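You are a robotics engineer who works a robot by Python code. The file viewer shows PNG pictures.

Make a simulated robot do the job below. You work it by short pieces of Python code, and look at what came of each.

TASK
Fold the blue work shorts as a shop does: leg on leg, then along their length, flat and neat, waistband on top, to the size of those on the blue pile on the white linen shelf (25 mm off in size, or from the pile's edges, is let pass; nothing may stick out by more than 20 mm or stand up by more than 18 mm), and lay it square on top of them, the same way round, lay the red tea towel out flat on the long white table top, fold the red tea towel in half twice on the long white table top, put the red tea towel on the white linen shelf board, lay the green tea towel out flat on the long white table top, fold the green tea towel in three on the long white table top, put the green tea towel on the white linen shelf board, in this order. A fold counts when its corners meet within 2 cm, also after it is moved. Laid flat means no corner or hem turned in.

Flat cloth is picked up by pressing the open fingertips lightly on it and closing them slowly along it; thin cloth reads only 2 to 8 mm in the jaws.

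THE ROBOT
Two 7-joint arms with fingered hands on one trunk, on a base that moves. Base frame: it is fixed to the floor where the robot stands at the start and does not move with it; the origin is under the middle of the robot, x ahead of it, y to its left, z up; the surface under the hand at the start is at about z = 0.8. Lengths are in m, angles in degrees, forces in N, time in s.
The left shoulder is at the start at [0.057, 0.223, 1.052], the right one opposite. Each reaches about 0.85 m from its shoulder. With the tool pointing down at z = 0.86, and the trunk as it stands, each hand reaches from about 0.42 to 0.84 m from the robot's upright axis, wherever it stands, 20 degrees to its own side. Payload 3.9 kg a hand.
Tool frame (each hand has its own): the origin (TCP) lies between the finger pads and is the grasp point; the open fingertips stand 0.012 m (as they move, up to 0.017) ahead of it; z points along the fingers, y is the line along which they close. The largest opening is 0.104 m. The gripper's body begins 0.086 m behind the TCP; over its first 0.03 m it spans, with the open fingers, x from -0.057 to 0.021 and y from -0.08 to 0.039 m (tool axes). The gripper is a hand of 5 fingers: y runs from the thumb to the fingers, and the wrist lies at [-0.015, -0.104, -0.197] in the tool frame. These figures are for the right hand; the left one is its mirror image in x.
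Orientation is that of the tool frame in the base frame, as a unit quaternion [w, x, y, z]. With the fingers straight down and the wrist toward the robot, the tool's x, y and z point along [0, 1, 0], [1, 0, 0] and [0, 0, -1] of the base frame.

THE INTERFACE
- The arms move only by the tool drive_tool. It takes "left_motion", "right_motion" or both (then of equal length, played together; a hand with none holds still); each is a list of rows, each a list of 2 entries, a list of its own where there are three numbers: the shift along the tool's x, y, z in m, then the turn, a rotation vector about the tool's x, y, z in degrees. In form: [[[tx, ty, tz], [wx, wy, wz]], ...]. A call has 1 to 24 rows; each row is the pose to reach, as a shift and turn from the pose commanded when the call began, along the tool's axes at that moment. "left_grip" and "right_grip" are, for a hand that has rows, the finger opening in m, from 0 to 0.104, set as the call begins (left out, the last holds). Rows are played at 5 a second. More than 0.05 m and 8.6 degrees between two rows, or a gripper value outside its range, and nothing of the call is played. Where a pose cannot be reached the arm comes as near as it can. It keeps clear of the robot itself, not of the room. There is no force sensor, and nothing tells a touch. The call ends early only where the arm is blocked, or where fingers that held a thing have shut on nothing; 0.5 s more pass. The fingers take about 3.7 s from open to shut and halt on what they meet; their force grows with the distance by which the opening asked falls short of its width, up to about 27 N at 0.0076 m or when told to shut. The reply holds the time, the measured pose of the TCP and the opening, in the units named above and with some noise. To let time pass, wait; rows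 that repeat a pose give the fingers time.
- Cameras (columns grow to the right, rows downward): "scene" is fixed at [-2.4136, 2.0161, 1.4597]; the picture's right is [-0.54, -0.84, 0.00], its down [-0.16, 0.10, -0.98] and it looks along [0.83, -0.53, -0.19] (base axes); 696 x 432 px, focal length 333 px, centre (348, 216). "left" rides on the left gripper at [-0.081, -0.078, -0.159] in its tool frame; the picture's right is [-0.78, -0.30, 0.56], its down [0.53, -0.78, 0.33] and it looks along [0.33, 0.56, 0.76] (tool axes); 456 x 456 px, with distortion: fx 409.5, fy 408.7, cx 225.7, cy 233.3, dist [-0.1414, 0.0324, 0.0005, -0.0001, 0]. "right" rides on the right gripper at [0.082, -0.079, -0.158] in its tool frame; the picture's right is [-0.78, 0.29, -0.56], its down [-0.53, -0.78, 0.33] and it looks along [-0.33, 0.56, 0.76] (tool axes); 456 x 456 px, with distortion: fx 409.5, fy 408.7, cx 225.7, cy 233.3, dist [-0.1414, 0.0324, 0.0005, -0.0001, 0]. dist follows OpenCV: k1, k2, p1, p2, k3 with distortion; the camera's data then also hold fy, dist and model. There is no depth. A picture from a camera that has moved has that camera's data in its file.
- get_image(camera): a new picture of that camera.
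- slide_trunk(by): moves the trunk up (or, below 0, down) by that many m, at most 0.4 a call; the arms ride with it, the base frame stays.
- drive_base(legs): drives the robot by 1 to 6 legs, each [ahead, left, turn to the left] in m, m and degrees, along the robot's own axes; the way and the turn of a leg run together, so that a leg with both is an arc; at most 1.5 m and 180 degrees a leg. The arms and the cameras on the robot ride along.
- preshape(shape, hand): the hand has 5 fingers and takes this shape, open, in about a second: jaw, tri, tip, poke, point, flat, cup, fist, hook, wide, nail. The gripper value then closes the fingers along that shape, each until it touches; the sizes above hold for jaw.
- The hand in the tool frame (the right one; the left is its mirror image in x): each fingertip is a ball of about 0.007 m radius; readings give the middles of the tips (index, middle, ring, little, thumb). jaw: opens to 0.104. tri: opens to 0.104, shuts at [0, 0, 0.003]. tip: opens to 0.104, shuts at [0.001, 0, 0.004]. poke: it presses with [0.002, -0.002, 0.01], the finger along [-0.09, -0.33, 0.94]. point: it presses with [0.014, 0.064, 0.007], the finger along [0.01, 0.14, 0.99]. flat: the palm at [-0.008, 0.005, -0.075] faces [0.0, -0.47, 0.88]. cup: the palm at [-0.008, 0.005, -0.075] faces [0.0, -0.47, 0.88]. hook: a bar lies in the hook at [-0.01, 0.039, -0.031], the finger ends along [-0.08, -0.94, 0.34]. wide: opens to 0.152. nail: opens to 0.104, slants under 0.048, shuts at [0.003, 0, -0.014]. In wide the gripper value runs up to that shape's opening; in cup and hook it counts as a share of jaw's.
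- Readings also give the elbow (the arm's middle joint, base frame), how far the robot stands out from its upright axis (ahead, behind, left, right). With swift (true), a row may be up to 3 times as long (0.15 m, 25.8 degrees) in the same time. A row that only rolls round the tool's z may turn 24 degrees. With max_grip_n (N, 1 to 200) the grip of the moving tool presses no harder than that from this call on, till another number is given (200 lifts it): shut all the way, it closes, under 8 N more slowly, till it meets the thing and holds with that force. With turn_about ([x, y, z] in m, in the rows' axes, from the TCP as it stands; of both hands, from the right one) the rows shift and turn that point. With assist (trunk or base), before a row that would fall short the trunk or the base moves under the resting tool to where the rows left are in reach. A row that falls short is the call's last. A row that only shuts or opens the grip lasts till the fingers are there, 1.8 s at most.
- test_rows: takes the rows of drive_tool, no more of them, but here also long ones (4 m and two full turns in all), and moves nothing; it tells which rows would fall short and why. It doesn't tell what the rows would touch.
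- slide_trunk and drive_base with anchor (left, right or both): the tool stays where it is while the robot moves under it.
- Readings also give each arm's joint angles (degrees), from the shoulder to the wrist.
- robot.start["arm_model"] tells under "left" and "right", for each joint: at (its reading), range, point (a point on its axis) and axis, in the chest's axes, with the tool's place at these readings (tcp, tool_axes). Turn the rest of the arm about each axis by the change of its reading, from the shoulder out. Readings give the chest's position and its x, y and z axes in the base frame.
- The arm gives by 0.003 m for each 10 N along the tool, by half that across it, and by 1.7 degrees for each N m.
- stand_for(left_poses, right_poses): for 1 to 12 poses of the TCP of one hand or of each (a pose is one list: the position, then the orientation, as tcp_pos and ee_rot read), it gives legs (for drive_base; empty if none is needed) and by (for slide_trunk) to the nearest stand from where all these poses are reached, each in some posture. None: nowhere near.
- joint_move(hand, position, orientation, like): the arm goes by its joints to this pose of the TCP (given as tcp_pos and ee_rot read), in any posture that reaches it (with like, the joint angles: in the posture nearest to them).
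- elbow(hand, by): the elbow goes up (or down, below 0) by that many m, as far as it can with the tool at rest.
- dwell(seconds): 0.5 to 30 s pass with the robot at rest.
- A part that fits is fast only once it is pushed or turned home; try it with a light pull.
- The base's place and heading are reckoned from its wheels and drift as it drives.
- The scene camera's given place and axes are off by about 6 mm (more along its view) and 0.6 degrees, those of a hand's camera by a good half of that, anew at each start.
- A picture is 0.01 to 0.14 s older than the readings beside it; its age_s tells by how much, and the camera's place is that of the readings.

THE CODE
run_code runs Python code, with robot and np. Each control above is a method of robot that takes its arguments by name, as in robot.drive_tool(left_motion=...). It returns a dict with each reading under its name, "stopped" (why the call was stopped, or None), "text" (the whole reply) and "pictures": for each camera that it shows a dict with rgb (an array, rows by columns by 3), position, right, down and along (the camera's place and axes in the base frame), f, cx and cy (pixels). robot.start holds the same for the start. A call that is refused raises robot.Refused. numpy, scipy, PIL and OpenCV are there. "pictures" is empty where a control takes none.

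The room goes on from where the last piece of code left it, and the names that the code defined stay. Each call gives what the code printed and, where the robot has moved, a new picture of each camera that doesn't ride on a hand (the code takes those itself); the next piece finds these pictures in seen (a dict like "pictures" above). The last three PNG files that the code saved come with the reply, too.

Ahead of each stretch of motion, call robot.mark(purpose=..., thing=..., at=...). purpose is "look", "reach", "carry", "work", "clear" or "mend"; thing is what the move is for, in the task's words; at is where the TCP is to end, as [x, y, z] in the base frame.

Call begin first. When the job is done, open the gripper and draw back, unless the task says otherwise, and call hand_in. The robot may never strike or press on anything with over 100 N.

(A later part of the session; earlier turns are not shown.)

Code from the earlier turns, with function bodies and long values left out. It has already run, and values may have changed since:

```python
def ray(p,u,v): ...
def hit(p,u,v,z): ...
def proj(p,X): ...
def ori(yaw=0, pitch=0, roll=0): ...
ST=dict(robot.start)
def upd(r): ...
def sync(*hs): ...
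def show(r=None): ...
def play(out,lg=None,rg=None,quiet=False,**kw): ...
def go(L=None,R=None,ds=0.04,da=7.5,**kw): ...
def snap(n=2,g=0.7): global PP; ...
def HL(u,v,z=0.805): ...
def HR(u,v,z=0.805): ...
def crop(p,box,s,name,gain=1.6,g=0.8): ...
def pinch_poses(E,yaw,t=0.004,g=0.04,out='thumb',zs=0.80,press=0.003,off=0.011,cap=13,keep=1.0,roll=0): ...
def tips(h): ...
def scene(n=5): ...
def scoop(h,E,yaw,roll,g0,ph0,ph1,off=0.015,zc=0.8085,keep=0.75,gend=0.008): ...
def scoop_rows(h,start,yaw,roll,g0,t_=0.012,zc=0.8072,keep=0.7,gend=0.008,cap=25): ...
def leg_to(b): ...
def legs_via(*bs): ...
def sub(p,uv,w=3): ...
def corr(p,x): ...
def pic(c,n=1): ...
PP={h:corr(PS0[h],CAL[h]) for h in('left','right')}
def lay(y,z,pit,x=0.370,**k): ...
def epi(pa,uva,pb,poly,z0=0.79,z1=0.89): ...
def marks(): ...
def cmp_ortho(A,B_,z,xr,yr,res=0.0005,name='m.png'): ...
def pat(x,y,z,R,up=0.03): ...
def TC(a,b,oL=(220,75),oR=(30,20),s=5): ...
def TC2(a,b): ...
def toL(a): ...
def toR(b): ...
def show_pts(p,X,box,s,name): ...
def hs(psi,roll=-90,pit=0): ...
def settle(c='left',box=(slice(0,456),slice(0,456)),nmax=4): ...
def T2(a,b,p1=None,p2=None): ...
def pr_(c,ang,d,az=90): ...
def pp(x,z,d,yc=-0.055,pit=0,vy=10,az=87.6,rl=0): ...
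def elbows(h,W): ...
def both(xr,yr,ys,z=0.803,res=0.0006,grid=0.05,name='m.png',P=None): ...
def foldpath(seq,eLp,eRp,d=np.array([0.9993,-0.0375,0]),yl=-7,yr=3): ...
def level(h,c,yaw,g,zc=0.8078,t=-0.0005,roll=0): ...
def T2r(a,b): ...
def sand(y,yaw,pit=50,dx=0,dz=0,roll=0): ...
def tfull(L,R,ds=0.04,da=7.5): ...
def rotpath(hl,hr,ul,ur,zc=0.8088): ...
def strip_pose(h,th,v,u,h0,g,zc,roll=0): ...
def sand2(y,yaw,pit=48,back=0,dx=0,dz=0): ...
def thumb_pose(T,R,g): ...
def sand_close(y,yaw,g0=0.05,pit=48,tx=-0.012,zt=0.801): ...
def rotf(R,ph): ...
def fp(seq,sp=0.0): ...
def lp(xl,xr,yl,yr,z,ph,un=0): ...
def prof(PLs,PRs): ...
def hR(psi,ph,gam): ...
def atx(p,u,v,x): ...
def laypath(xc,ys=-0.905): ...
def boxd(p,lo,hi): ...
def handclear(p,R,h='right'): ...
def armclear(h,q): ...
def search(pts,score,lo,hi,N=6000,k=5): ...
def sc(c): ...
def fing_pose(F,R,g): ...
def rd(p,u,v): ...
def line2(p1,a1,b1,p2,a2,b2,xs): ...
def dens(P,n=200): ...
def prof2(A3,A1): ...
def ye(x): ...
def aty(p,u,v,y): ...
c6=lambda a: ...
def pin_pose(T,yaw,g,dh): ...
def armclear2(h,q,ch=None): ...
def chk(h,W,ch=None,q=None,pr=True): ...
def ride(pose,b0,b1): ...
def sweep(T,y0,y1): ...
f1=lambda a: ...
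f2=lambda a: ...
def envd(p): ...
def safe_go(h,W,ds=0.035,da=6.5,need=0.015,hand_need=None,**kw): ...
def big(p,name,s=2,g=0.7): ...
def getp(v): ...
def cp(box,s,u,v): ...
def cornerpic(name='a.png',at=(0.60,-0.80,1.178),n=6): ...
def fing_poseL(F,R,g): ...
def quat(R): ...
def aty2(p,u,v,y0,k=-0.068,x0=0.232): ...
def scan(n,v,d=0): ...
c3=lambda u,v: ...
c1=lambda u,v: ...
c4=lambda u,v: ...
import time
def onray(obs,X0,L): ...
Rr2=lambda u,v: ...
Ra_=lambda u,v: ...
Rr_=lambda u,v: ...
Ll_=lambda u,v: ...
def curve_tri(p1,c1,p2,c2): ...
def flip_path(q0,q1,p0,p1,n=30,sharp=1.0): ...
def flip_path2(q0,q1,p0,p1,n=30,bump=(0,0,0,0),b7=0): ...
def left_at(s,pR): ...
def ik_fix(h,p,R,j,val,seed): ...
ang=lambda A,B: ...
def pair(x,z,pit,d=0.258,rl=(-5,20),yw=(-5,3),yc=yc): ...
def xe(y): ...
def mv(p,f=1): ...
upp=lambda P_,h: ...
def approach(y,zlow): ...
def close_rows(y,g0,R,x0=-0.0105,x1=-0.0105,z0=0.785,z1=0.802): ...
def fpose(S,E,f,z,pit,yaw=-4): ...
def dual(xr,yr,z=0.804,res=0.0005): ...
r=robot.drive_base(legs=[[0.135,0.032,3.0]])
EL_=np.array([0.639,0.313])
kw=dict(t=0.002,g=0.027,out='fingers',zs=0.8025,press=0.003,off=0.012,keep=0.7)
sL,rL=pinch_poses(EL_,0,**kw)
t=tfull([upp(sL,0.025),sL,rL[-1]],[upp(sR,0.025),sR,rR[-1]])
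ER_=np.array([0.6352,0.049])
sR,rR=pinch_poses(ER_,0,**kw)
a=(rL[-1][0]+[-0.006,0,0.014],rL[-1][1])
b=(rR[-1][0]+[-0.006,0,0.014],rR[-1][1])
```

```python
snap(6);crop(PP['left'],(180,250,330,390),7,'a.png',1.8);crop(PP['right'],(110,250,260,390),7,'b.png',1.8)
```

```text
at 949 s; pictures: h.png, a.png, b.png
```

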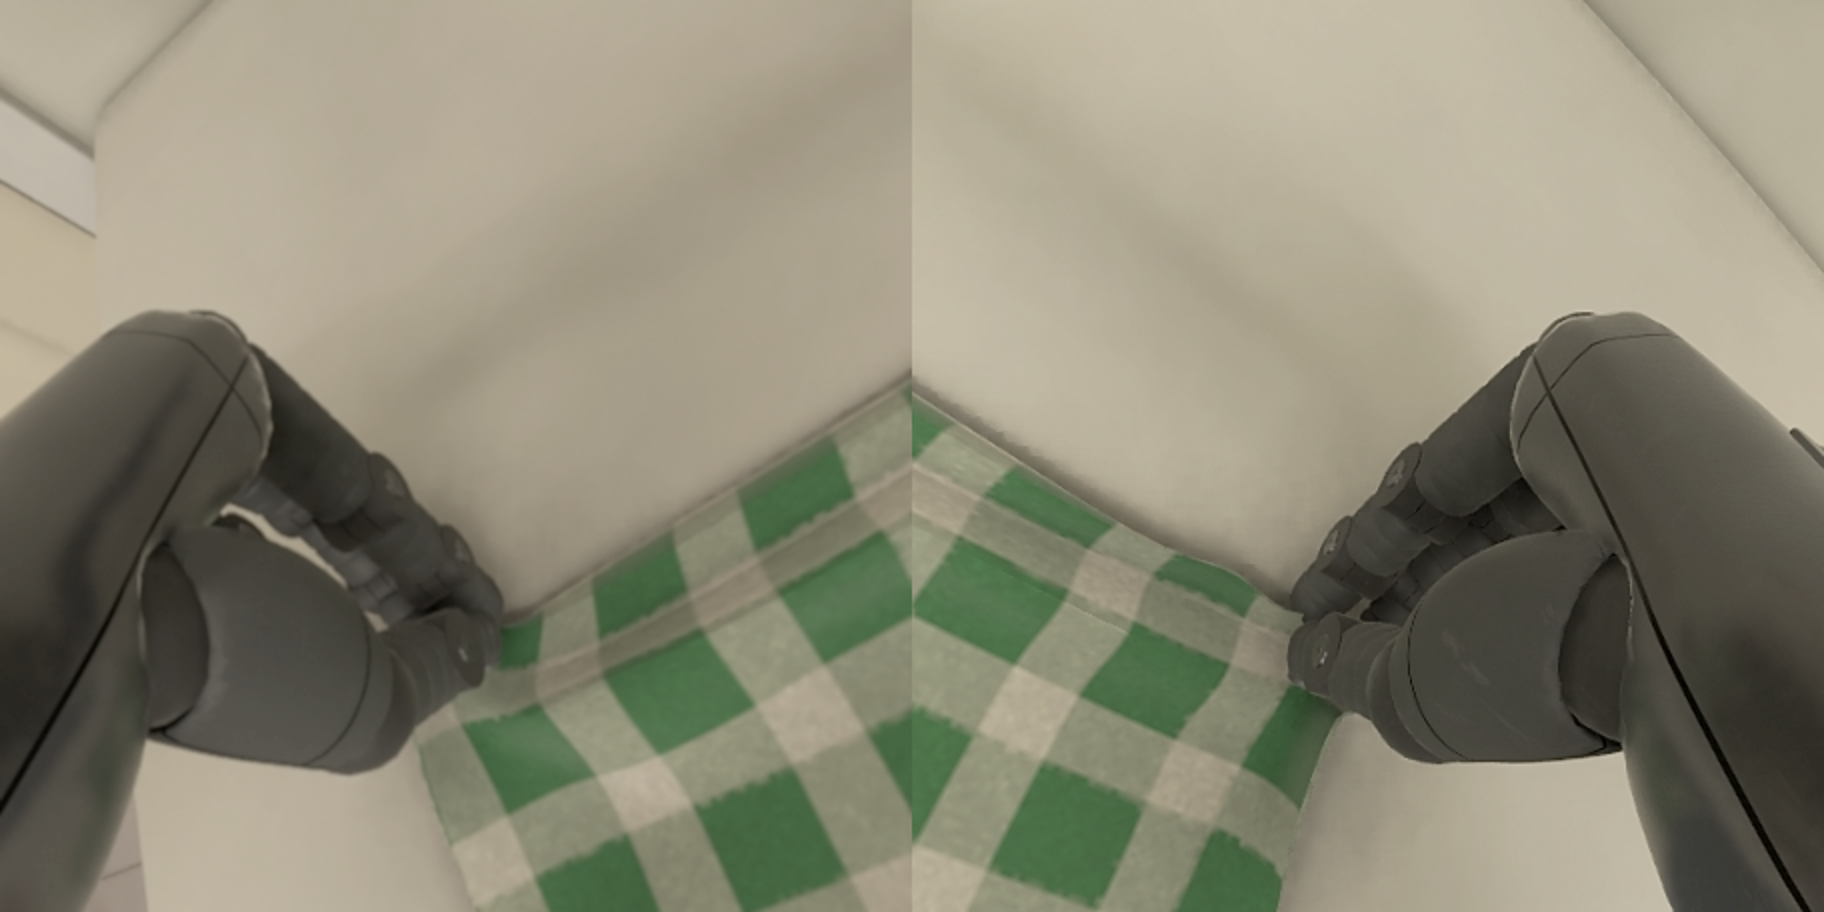

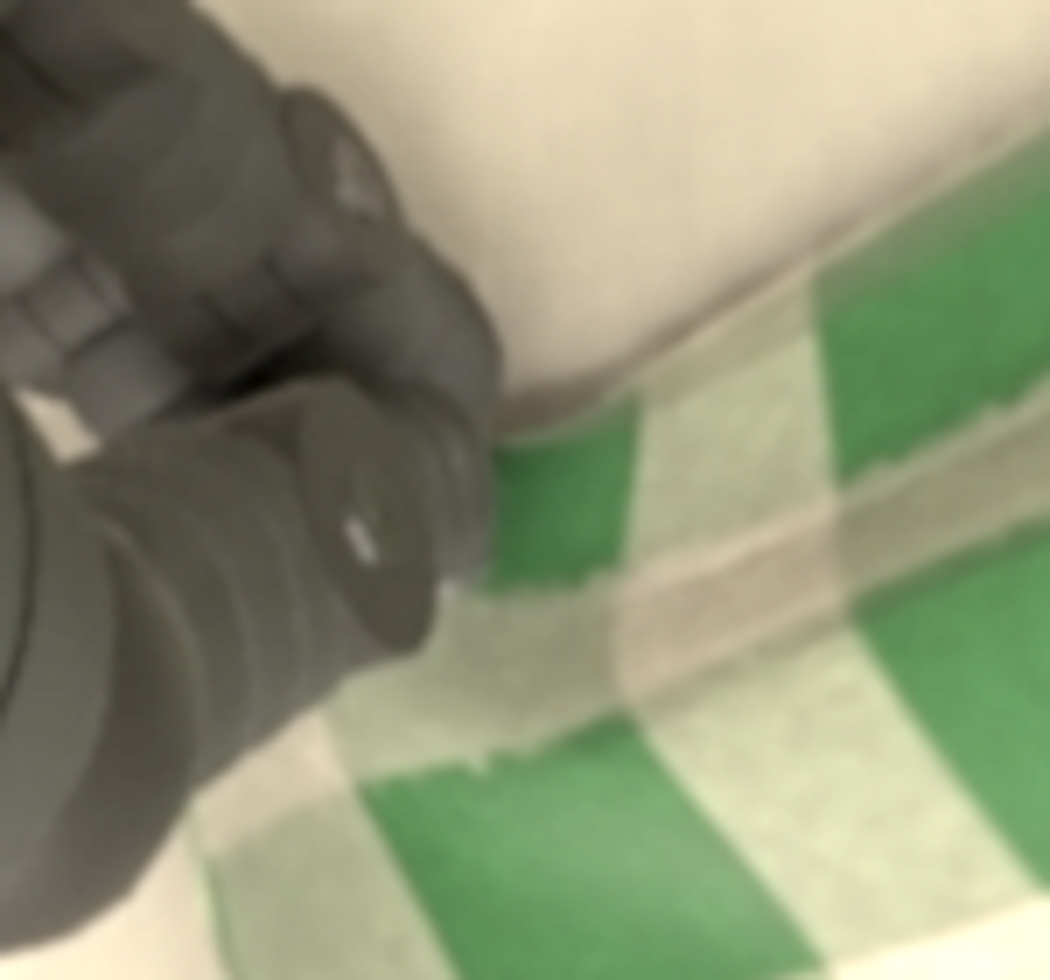

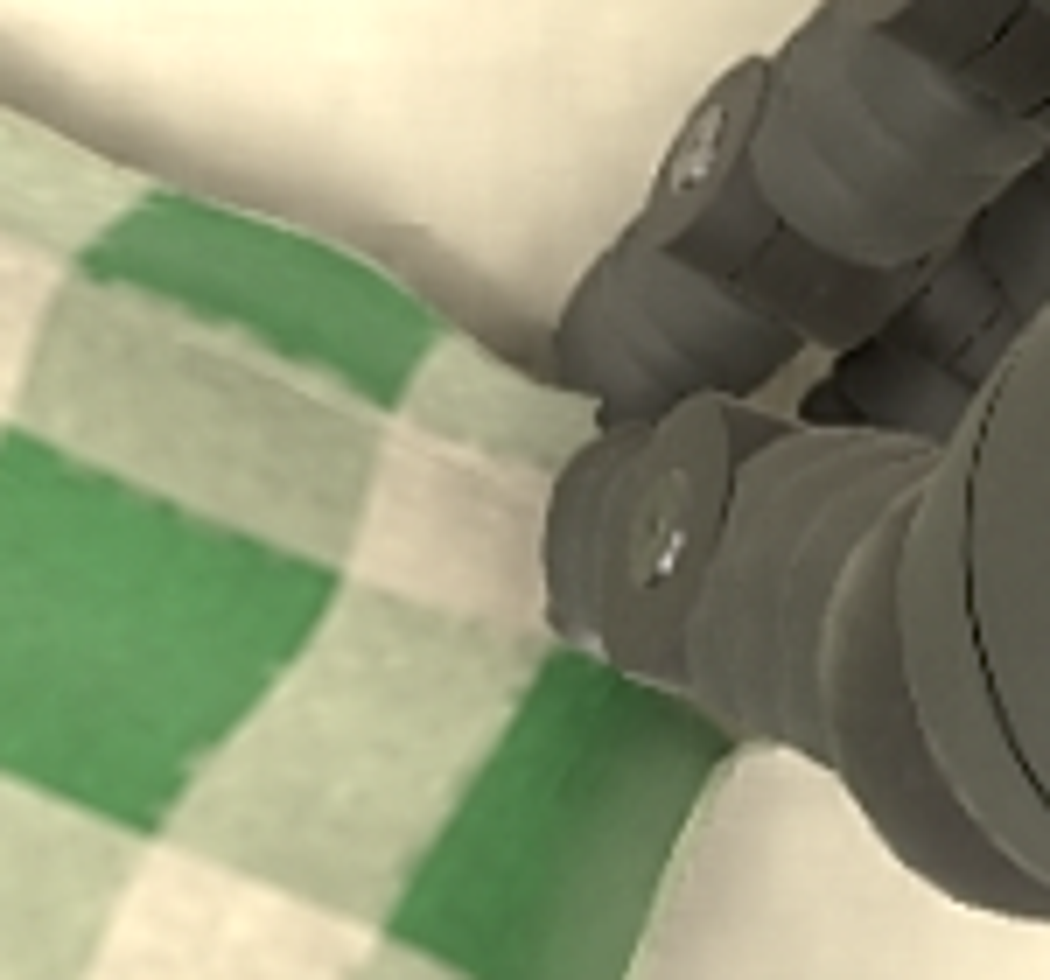

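```python
a=(np.array([0.592,0.313,0.848]),ori(0,2,0));b=(np.array([0.588,0.049,0.848]),ori(0,2,0))
go([a],[b],ds=0.012);snap(4)
```

```text
t 950.4 stop None base [-0.0546, 0.1831, -0.8] chest [-0.065, 0.1829, 1.153] trunk [-0.268, 0.124]
  left [0.5925 0.3123 0.8481] err [ 0.0005 -0.0007  0.0001] 0.3 gap 0.0 q [88.9, 27.1, -102.9, 75.5, 53.3, -53.0, 66.0]
  right [0.5889 0.0489 0.8471] err [ 0.0009 -0.0001 -0.0009] 0.2 gap 0.0 q [60.3, 21.4, -53.7, 75.9, 28.7, -71.8, 41.6]
at 950 s; pictures: scene, h.png
```

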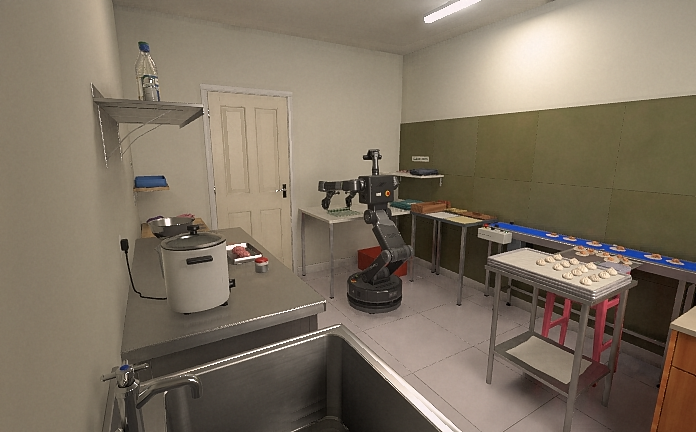

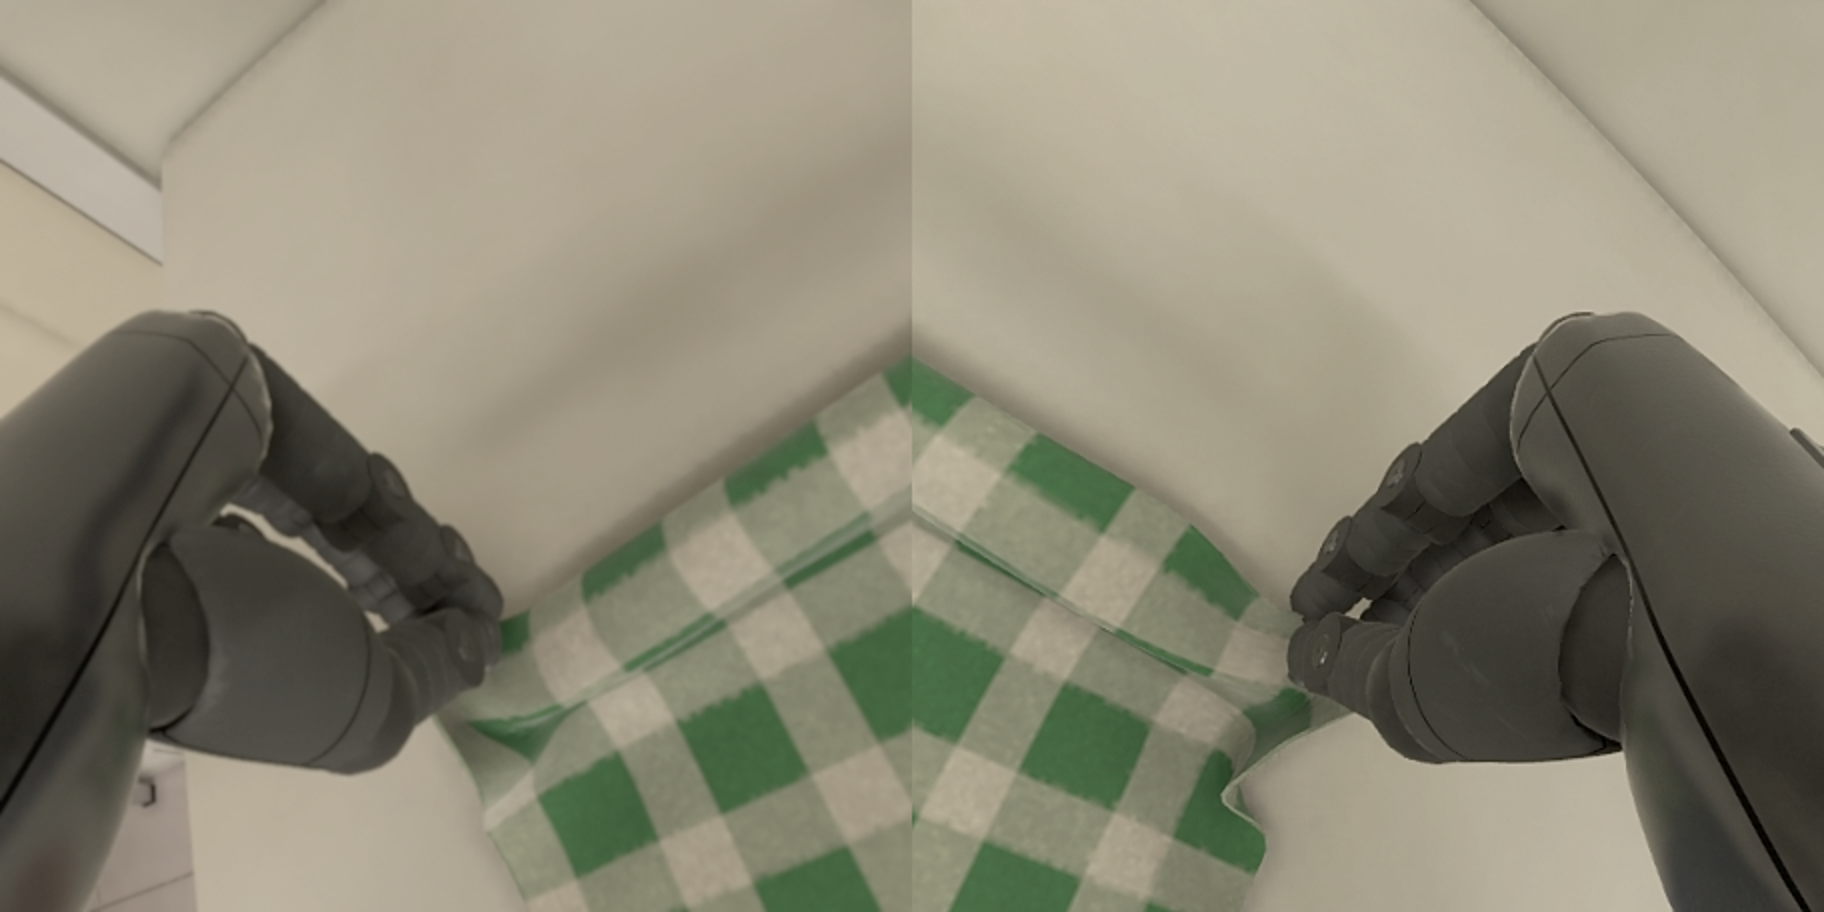

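```python
snap(8);crop(PP['left'],(200,270,330,400),8,'a.png',1.8);crop(PP['right'],(120,260,250,390),8,'b.png',1.8)
for h in('left','right'): print(h,np.round(ST[h+'_fingertips'],4))
s=scene(8);u,v=proj(s,np.array([[0.56,0.2,0.85]]))[0];crop(s,(int(u)-30,int(v)-22,int(u)+30,int(v)+22),16,'c.png',gain=1.2)
```

```text
left [[-0.0049  0.0027  0.0038]
 [ 0.0104  0.0015  0.0042]
 [ 0.0277  0.0003  0.    ]
 [ 0.0418  0.0026 -0.0119]
 [-0.0014 -0.0046  0.0023]]
right [[ 0.0039  0.0053  0.0055]
 [-0.0137  0.0018  0.0042]
 [-0.0282 -0.0002  0.0004]
 [-0.0413  0.002  -0.0116]
 [-0.0006 -0.0061  0.0034]]
at 950 s; pictures: a.png, b.png, c.png
```

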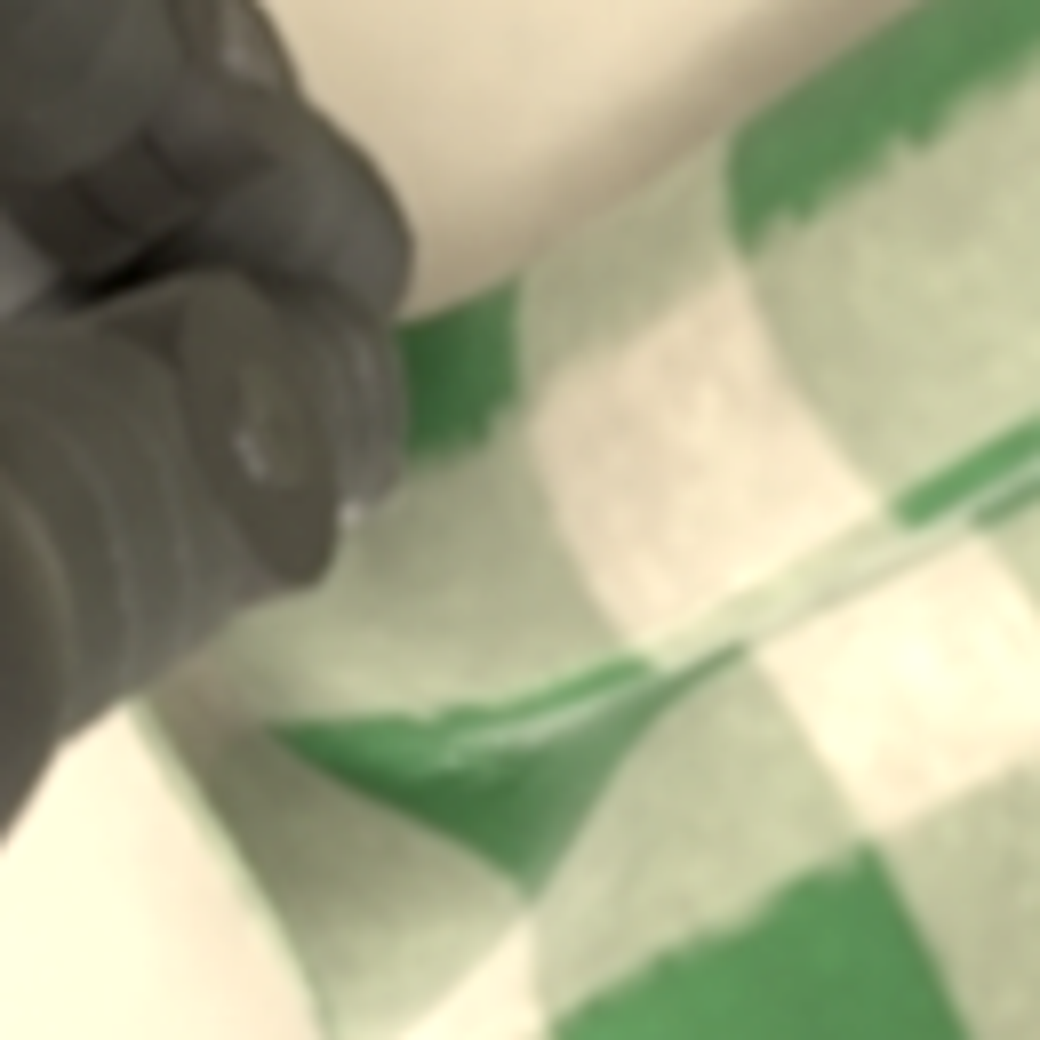

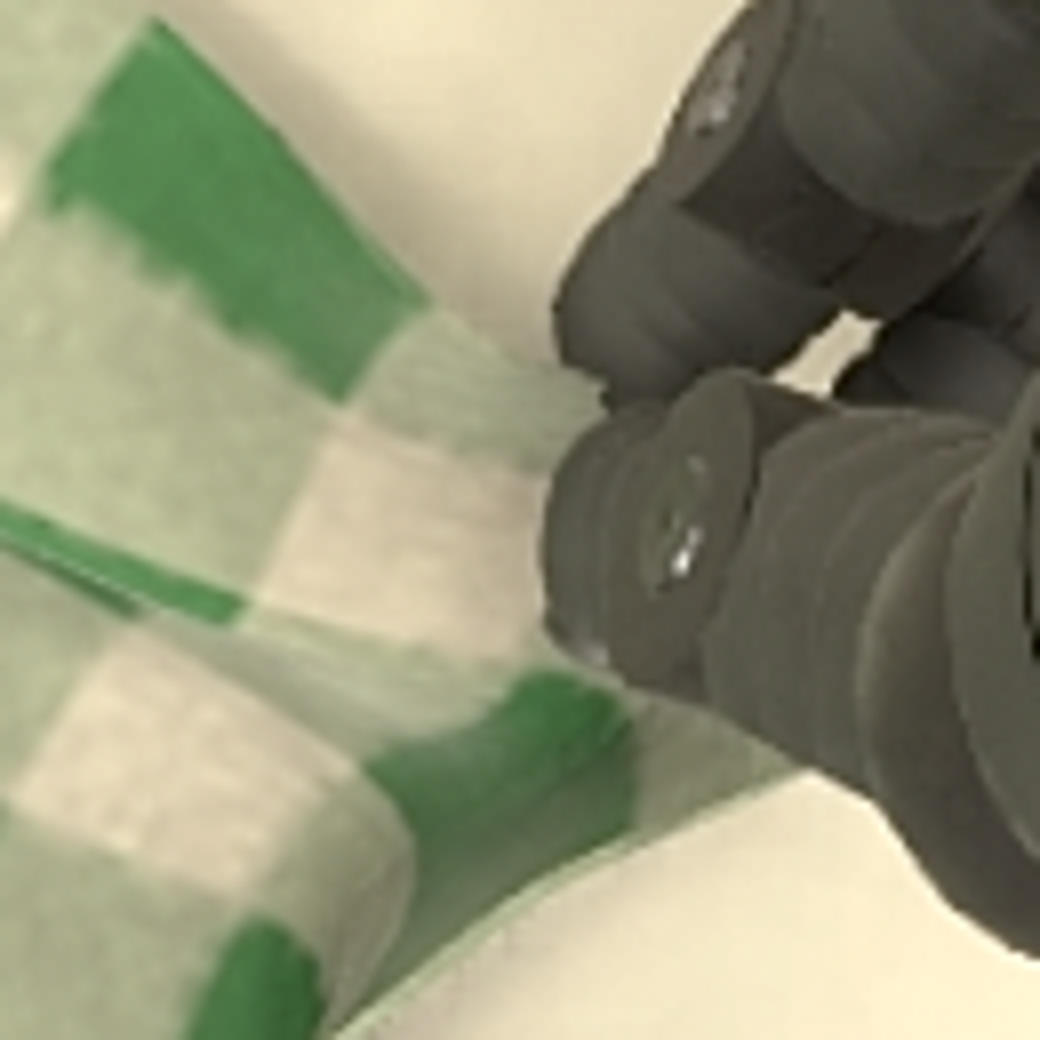

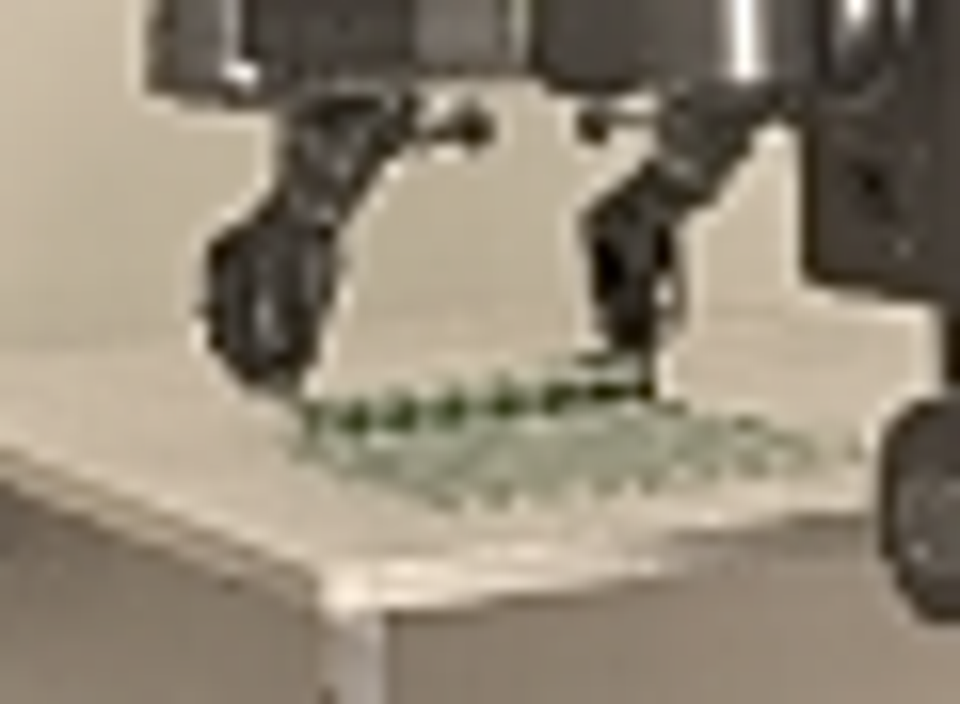

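```python
pp_=[(0.55,0.884,2),(0.492,0.932,4),(0.44,0.908,6),(0.405,0.882,8)]
a=[(np.array([x+0.002,0.313+0.004*(0.59-x)/0.2,z]),ori(0,p_,0)) for x,z,p_ in pp_];b=[(np.array([x-0.002,0.049+0.003*(0.59-x)/0.2,z]),ori(0,p_,0)) for x,z,p_ in pp_]
t=tfull(a,b);print(t)
if t.startswith('every'):
    go(a,b,ds=0.02);snap(4);dual((0.28,0.56),(-0.02,0.40),z=0.807)
```

```text
every row is in reach
t 953.5 stop None base [-0.0546, 0.1831, -0.8] chest [-0.0664, 0.1829, 1.1524] trunk [-0.268, 0.124]
  left [0.408  0.3167 0.8815] err [ 0.001   0.     -0.0005] 0.3 gap 0.0 q [92.5, 44.3, -107.4, 125.8, 32.4, -75.6, 95.4]
  right [0.4034 0.0513 0.8808] err [ 0.0004 -0.0005 -0.0012] 0.3 gap 0.0 q [46.3, 37.2, -54.6, 125.8, 19.2, -92.7, 61.7]
at 954 s; pictures: scene, h.png, m.png
```

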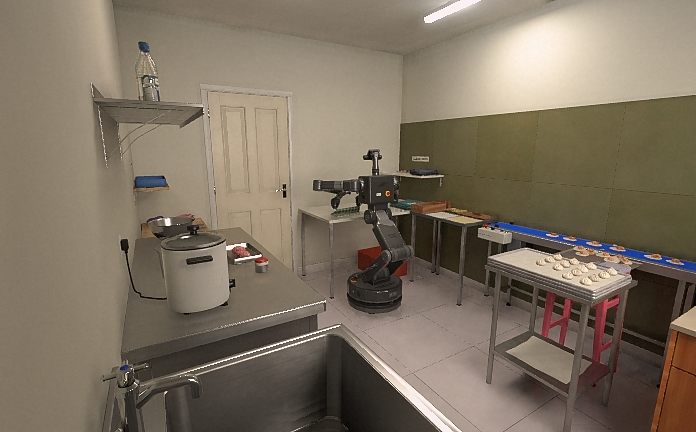

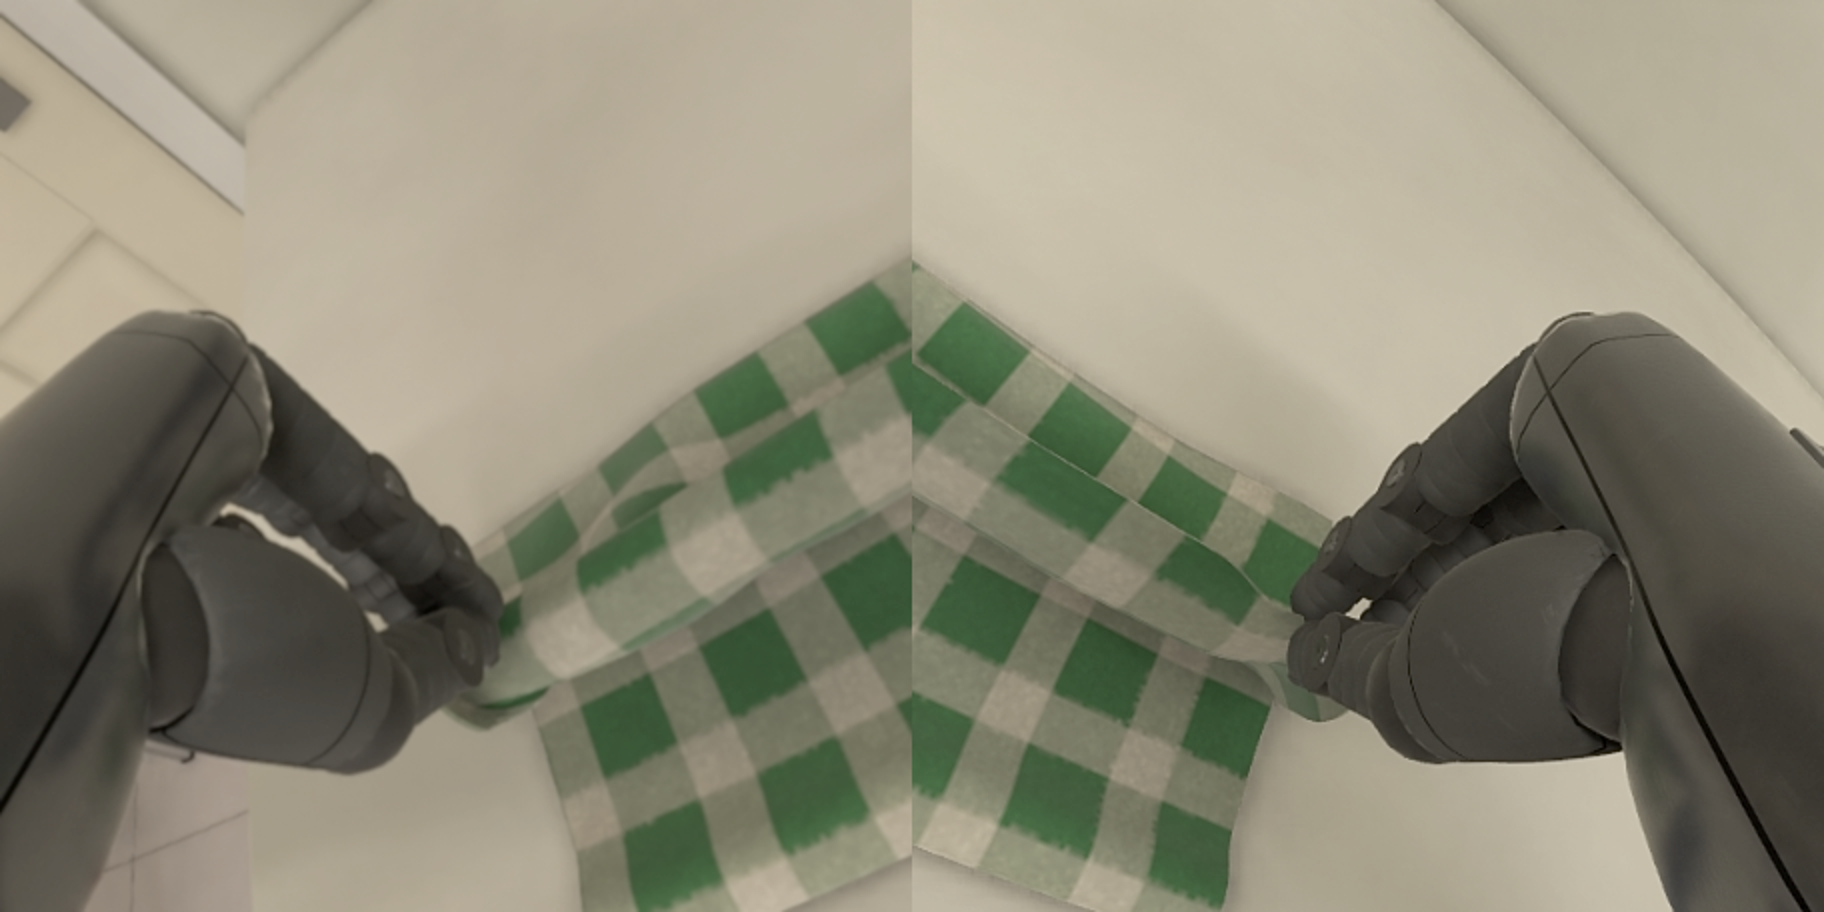

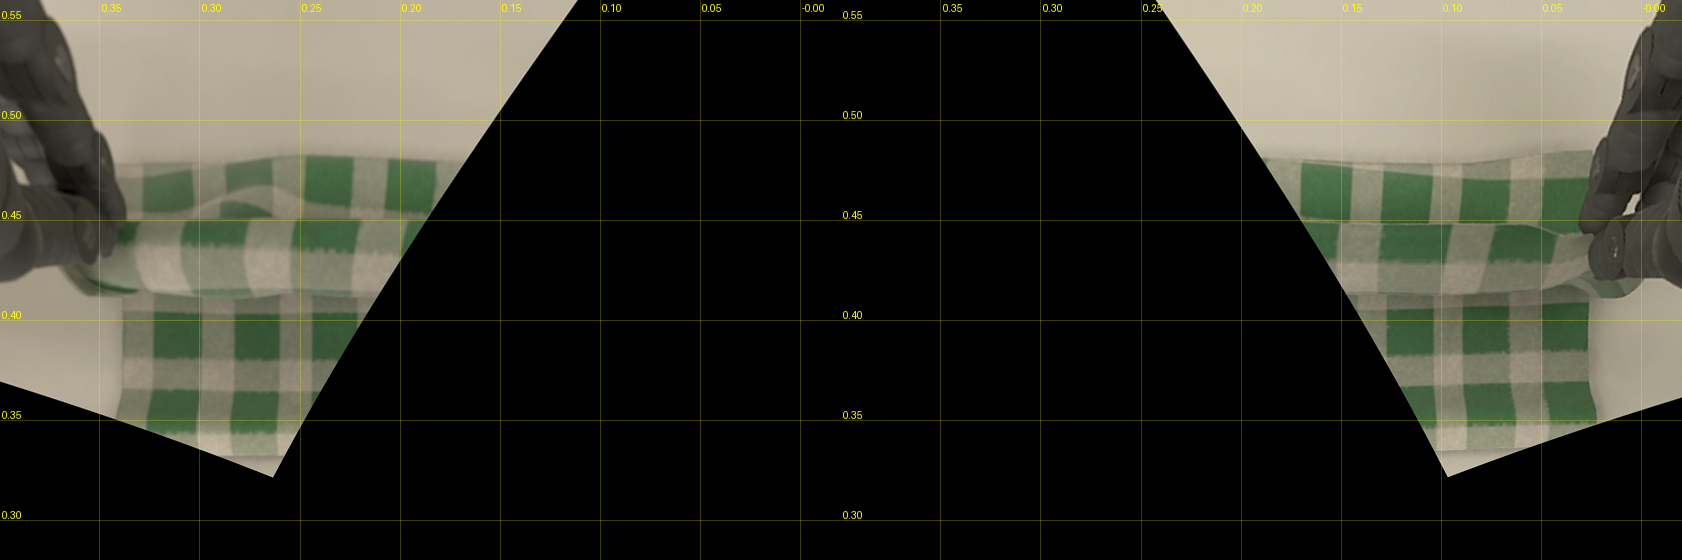

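```python
pp_=[(0.385,0.866,28),(0.366,0.846,50)]
a=[(np.array([x-0.001,0.317,z]),ori(0,p_,0)) for x,z,p_ in pp_];b=[(np.array([x+0.001,0.051,z]),ori(0,p_,0)) for x,z,p_ in pp_]
t=tfull(a,b);print(t)
if t.startswith('every'):
    go(a,b,ds=0.012,da=6);snap(5);dual((0.30,0.54),(-0.02,0.40),z=0.812)
```

```text
every row is in reach
t 957.1 stop None base [-0.0546, 0.1831, -0.8] chest [-0.0677, 0.1828, 1.1527] trunk [-0.268, 0.124]
  left [0.3653 0.3171 0.8451] err [ 0.0003  0.0001 -0.0009] 0.0 gap 0.0 q [63.6, 40.8, -120.4, 126.5, -43.9, -100.8, 111.8]
  right [0.3673 0.0509 0.8453] err [ 0.0003 -0.0001 -0.0007] 0.2 gap 0.0 q [22.1, 43.3, -72.1, 125.9, -56.6, -74.0, 90.2]
at 957 s; pictures: scene, h.png, m.png
```

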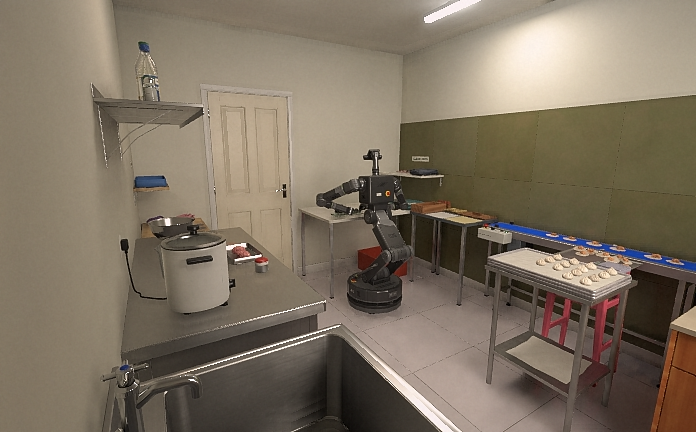

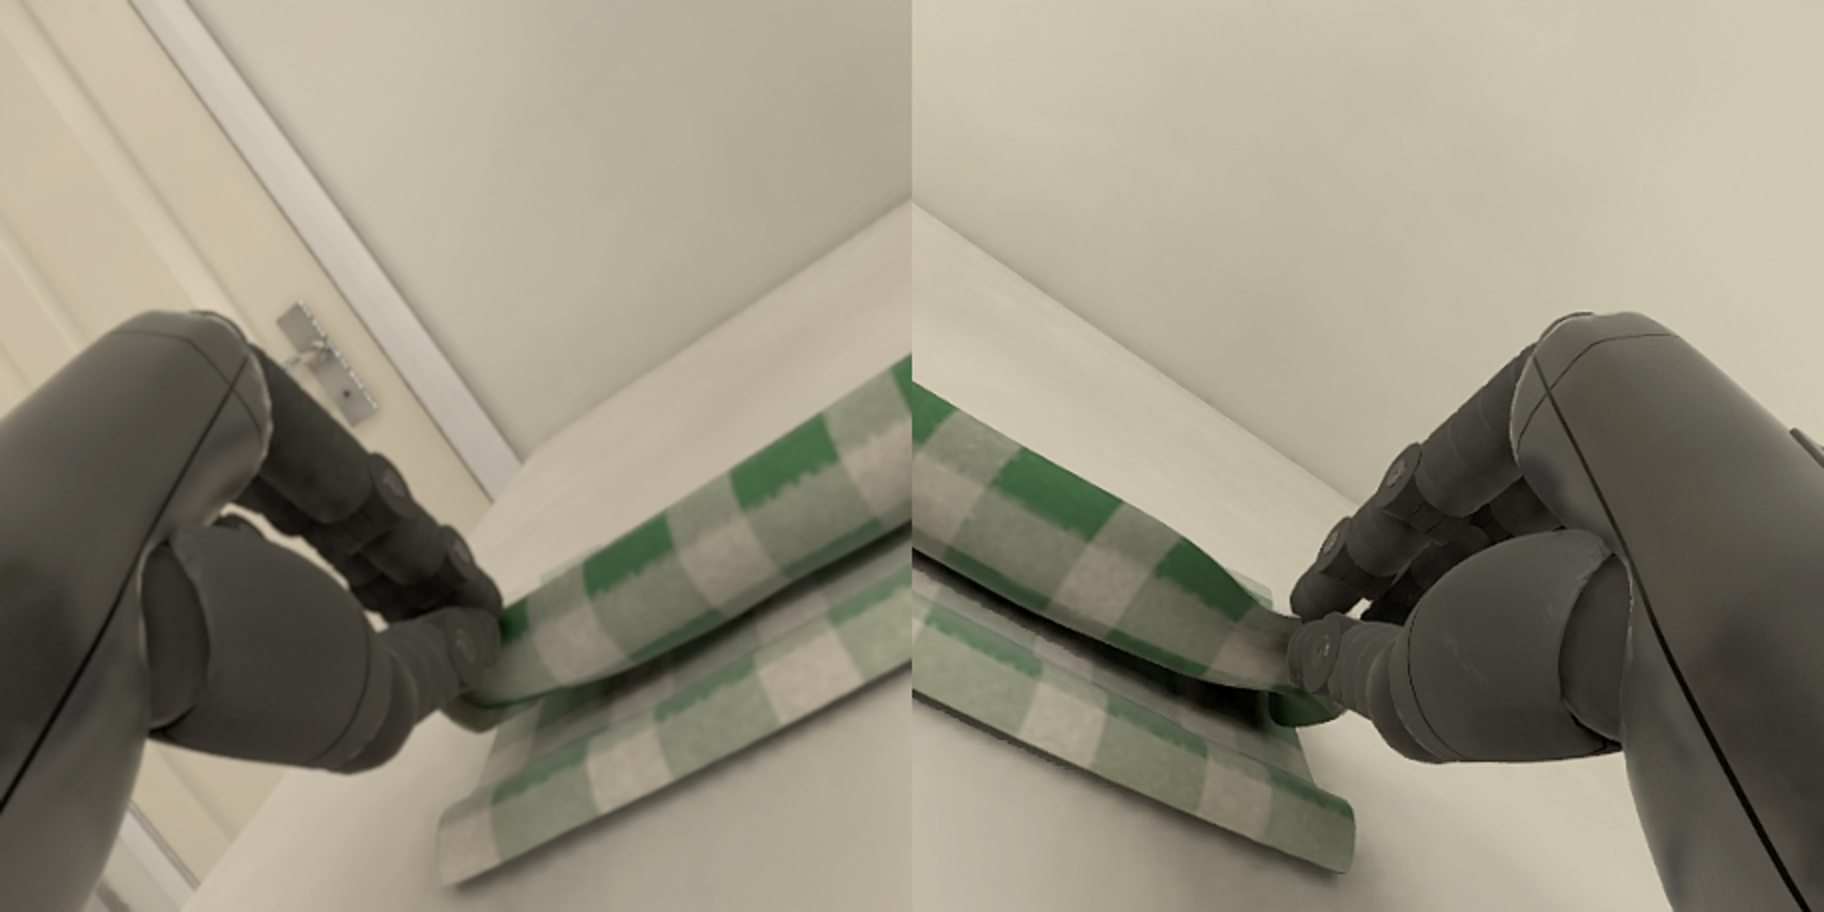

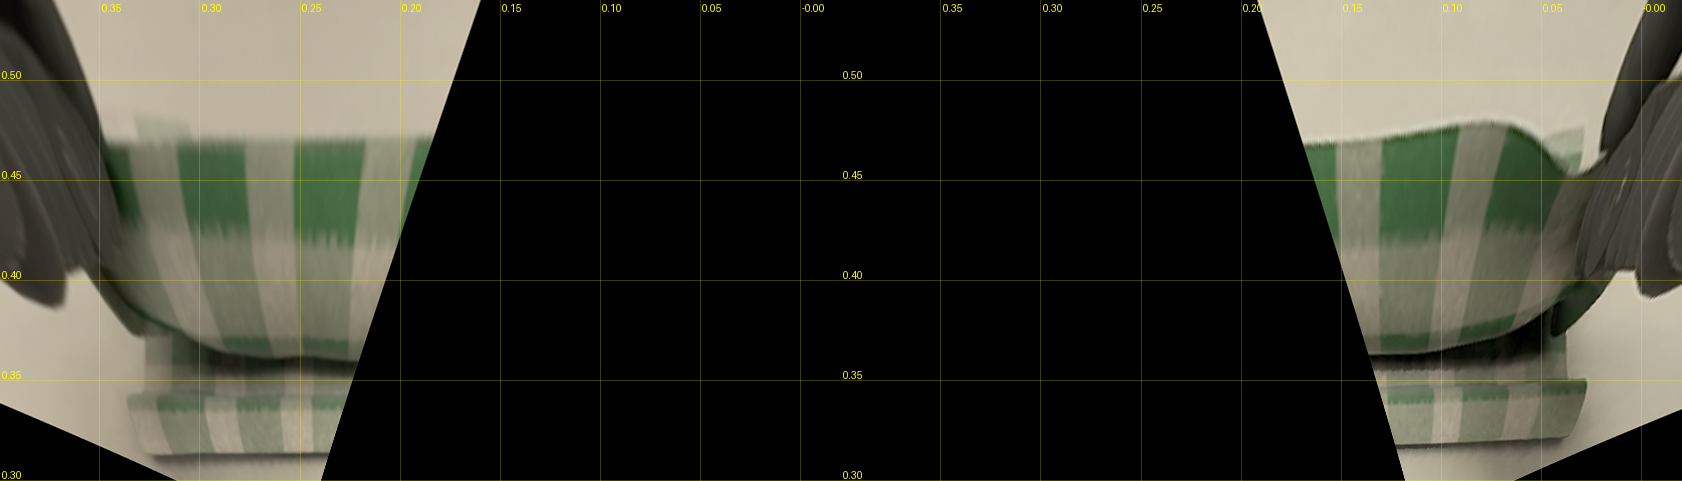

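```python
def by_period(p,a,b,dy):
    o=np.array(p['position']);r1=ray(p,*a);r2=ray(p,*b)
    t=np.linalg.lstsq(np.c_[-r1,r2],np.array([0,dy,0.]),rcond=None)[0];return (o+r1*t[0]).round(4),(o+r2*t[1]).round(4)
crop(PP['left'],(216,170,456,456),4,'a.png',1.8);crop(PP['right'],(0,170,240,456),4,'b.png',1.8)
print(PP['left']['position'],PP['right']['position'])
```

```text
[0.1936624  0.23516865 0.88359777] [0.19684899 0.12769578 0.8883953 ]
at 957 s; pictures: a.png, b.png
```

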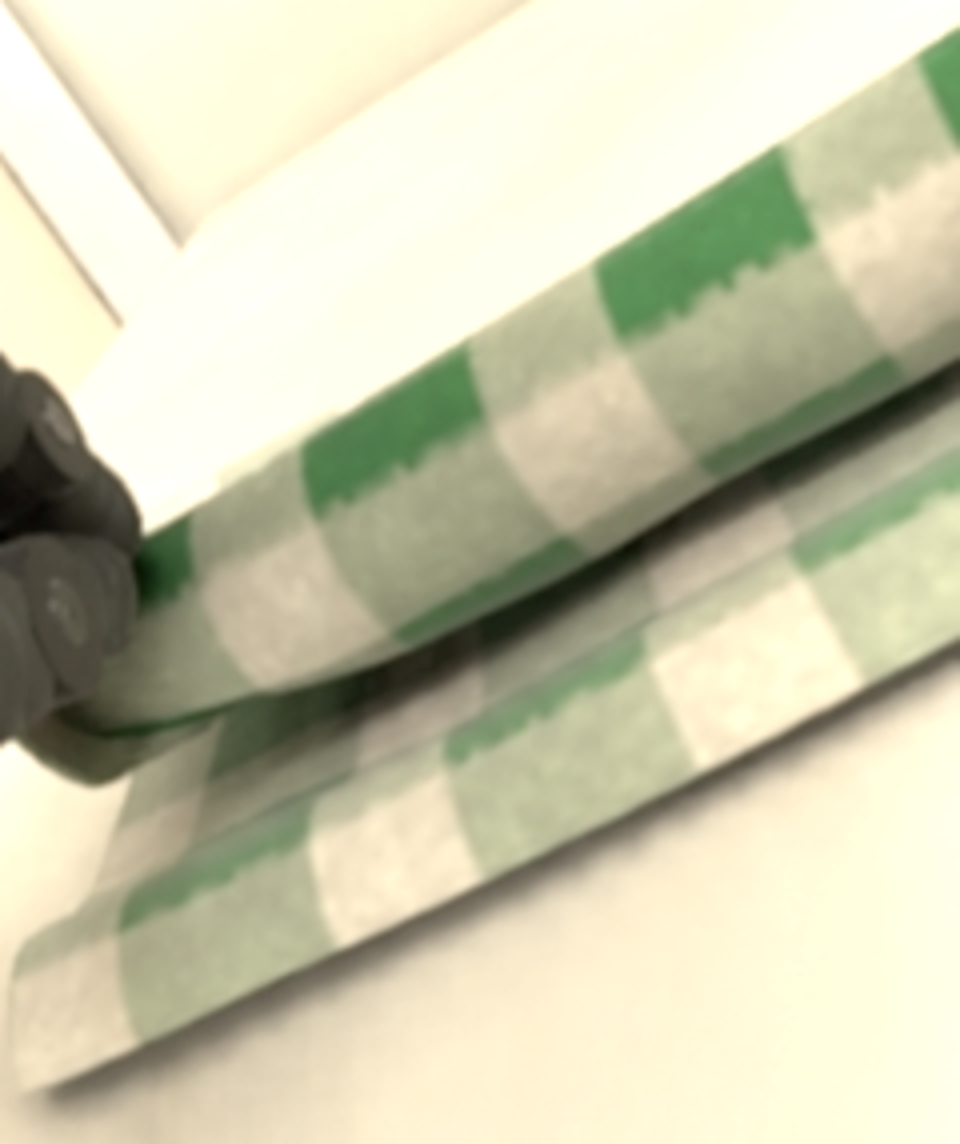

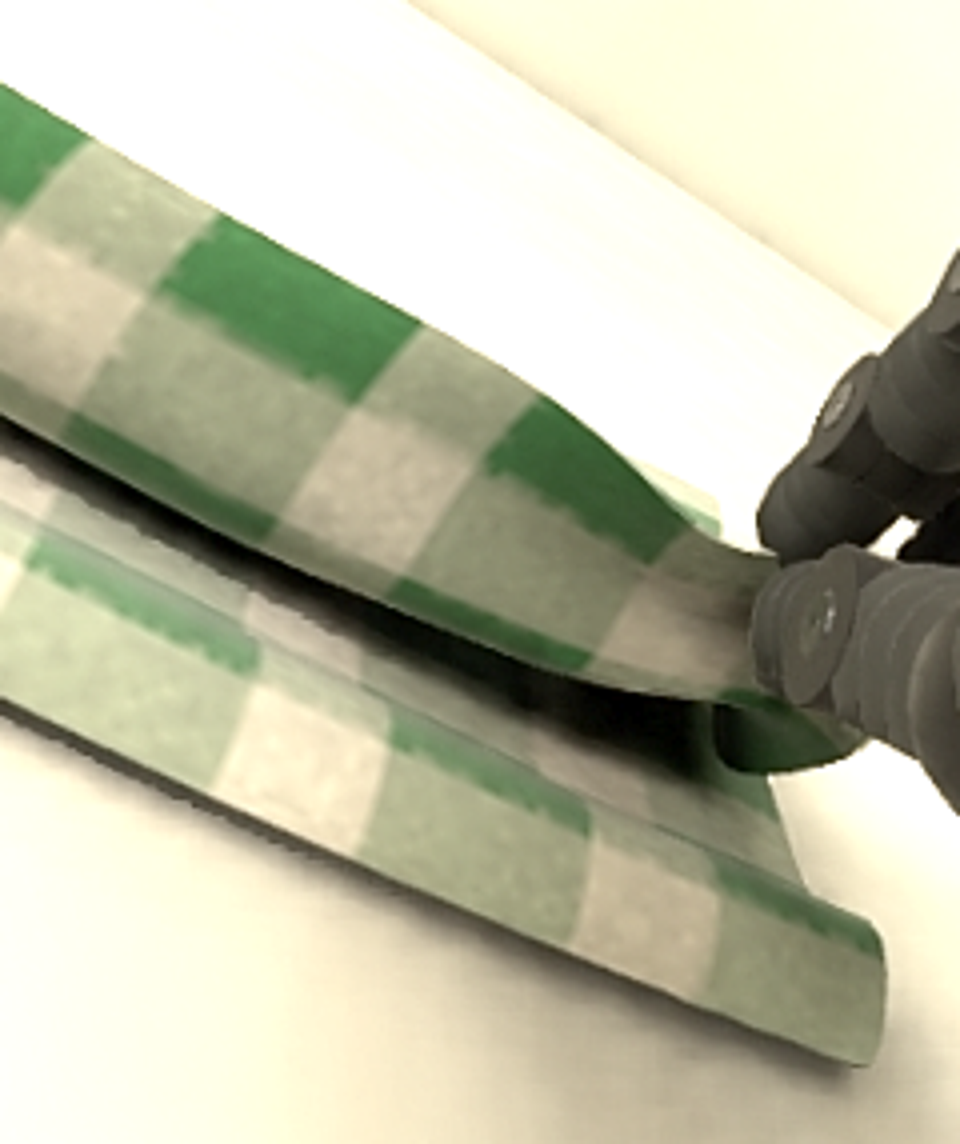

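```python
bl=(216,170,456,456);br=(0,170,240,456);pl=PP['left'];prr=PP['right']
f=lambda p,b,a1,a2,dy:by_period(p,cp(b,4,*a1),cp(b,4,*a2),dy)
print('L 0.030 ',f(pl,bl,(490,422),(815,238),-0.0395),f(pl,bl,(320,520),(620,345),-0.0395))
print('L 0.0465',f(pl,bl,(572,537),(890,358),-0.0395),f(pl,bl,(392,637),(695,463),-0.0395))
print('L top   ',f(pl,bl,(468,345),(780,150),-0.0395))
print('L crease top',f(pl,bl,(445,765),(800,572),-0.0395),'bottom',f(pl,bl,(487,878),(865,680),-0.0395))
print('R 0.030 ',f(prr,br,(160,290),(478,470),-0.0395),f(prr,br,(355,405),(650,565),-0.0395))
print('R 0.0465',f(prr,br,(72,412),(398,580),-0.0395),f(prr,br,(278,520),(595,652),-0.0395))
print('R crease top',f(prr,br,(25,565),(388,742),-0.0395),'bottom',f(prr,br,(212,795),(570,948),-0.0395))
for z in(0.808,0.812,0.816): print(z,hit(pl,*cp(bl,4,335,415),z),hit(pl,*cp(bl,4,222,470),z),hit(prr,*cp(br,4,715,497),z))
```

```text
L 0.030  (array([0.3692, 0.2655, 0.8287]), array([0.3689, 0.226 , 0.8276])) (array([0.3715, 0.2887, 0.8283]), array([0.3714, 0.2492, 0.8279]))
L 0.0465 (array([0.3711, 0.2655, 0.8116]), array([0.3709, 0.226 , 0.8112])) (array([0.368 , 0.2888, 0.8129]), array([0.3681, 0.2493, 0.8132]))
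L top    (array([0.3737, 0.2633, 0.8363]), array([0.3737, 0.2238, 0.8363]))
L crease top (array([0.3422, 0.2842, 0.8087]), array([0.3423, 0.2447, 0.809 ])) bottom (array([0.3315, 0.2839, 0.8016]), array([0.3318, 0.2444, 0.8021]))
R 0.030  (array([0.373 , 0.1298, 0.8285]), array([0.3731, 0.0903, 0.8289])) (array([0.3763, 0.1054, 0.8273]), array([0.3765, 0.066 , 0.8281]))
R 0.0465 (array([0.3703, 0.1307, 0.8128]), array([0.3708, 0.0913, 0.8139])) (array([0.3692, 0.1063, 0.814 ]), array([0.3707, 0.0672, 0.8175]))
R crease top (array([0.3491, 0.1266, 0.8061]), array([0.3495, 0.0871, 0.8069])) bottom (array([0.3389, 0.1011, 0.7994]), array([0.3395, 0.0617, 0.8004]))
0.808 [0.4885818  0.30944511 0.808     ] [0.49800676 0.33723377 0.808     ] [0.49122186 0.0238007  0.808     ]
0.812 [0.47297714 0.30551502 0.812     ] [0.48190341 0.33183334 0.812     ] [0.47657559 0.02896991 0.812     ]
0.816 [0.45737248 0.30158494 0.816     ] [0.46580006 0.32643291 0.816     ] [0.46192932 0.03413912 0.816     ]
at 957 s; pictures: none, as the robot has not moved
```

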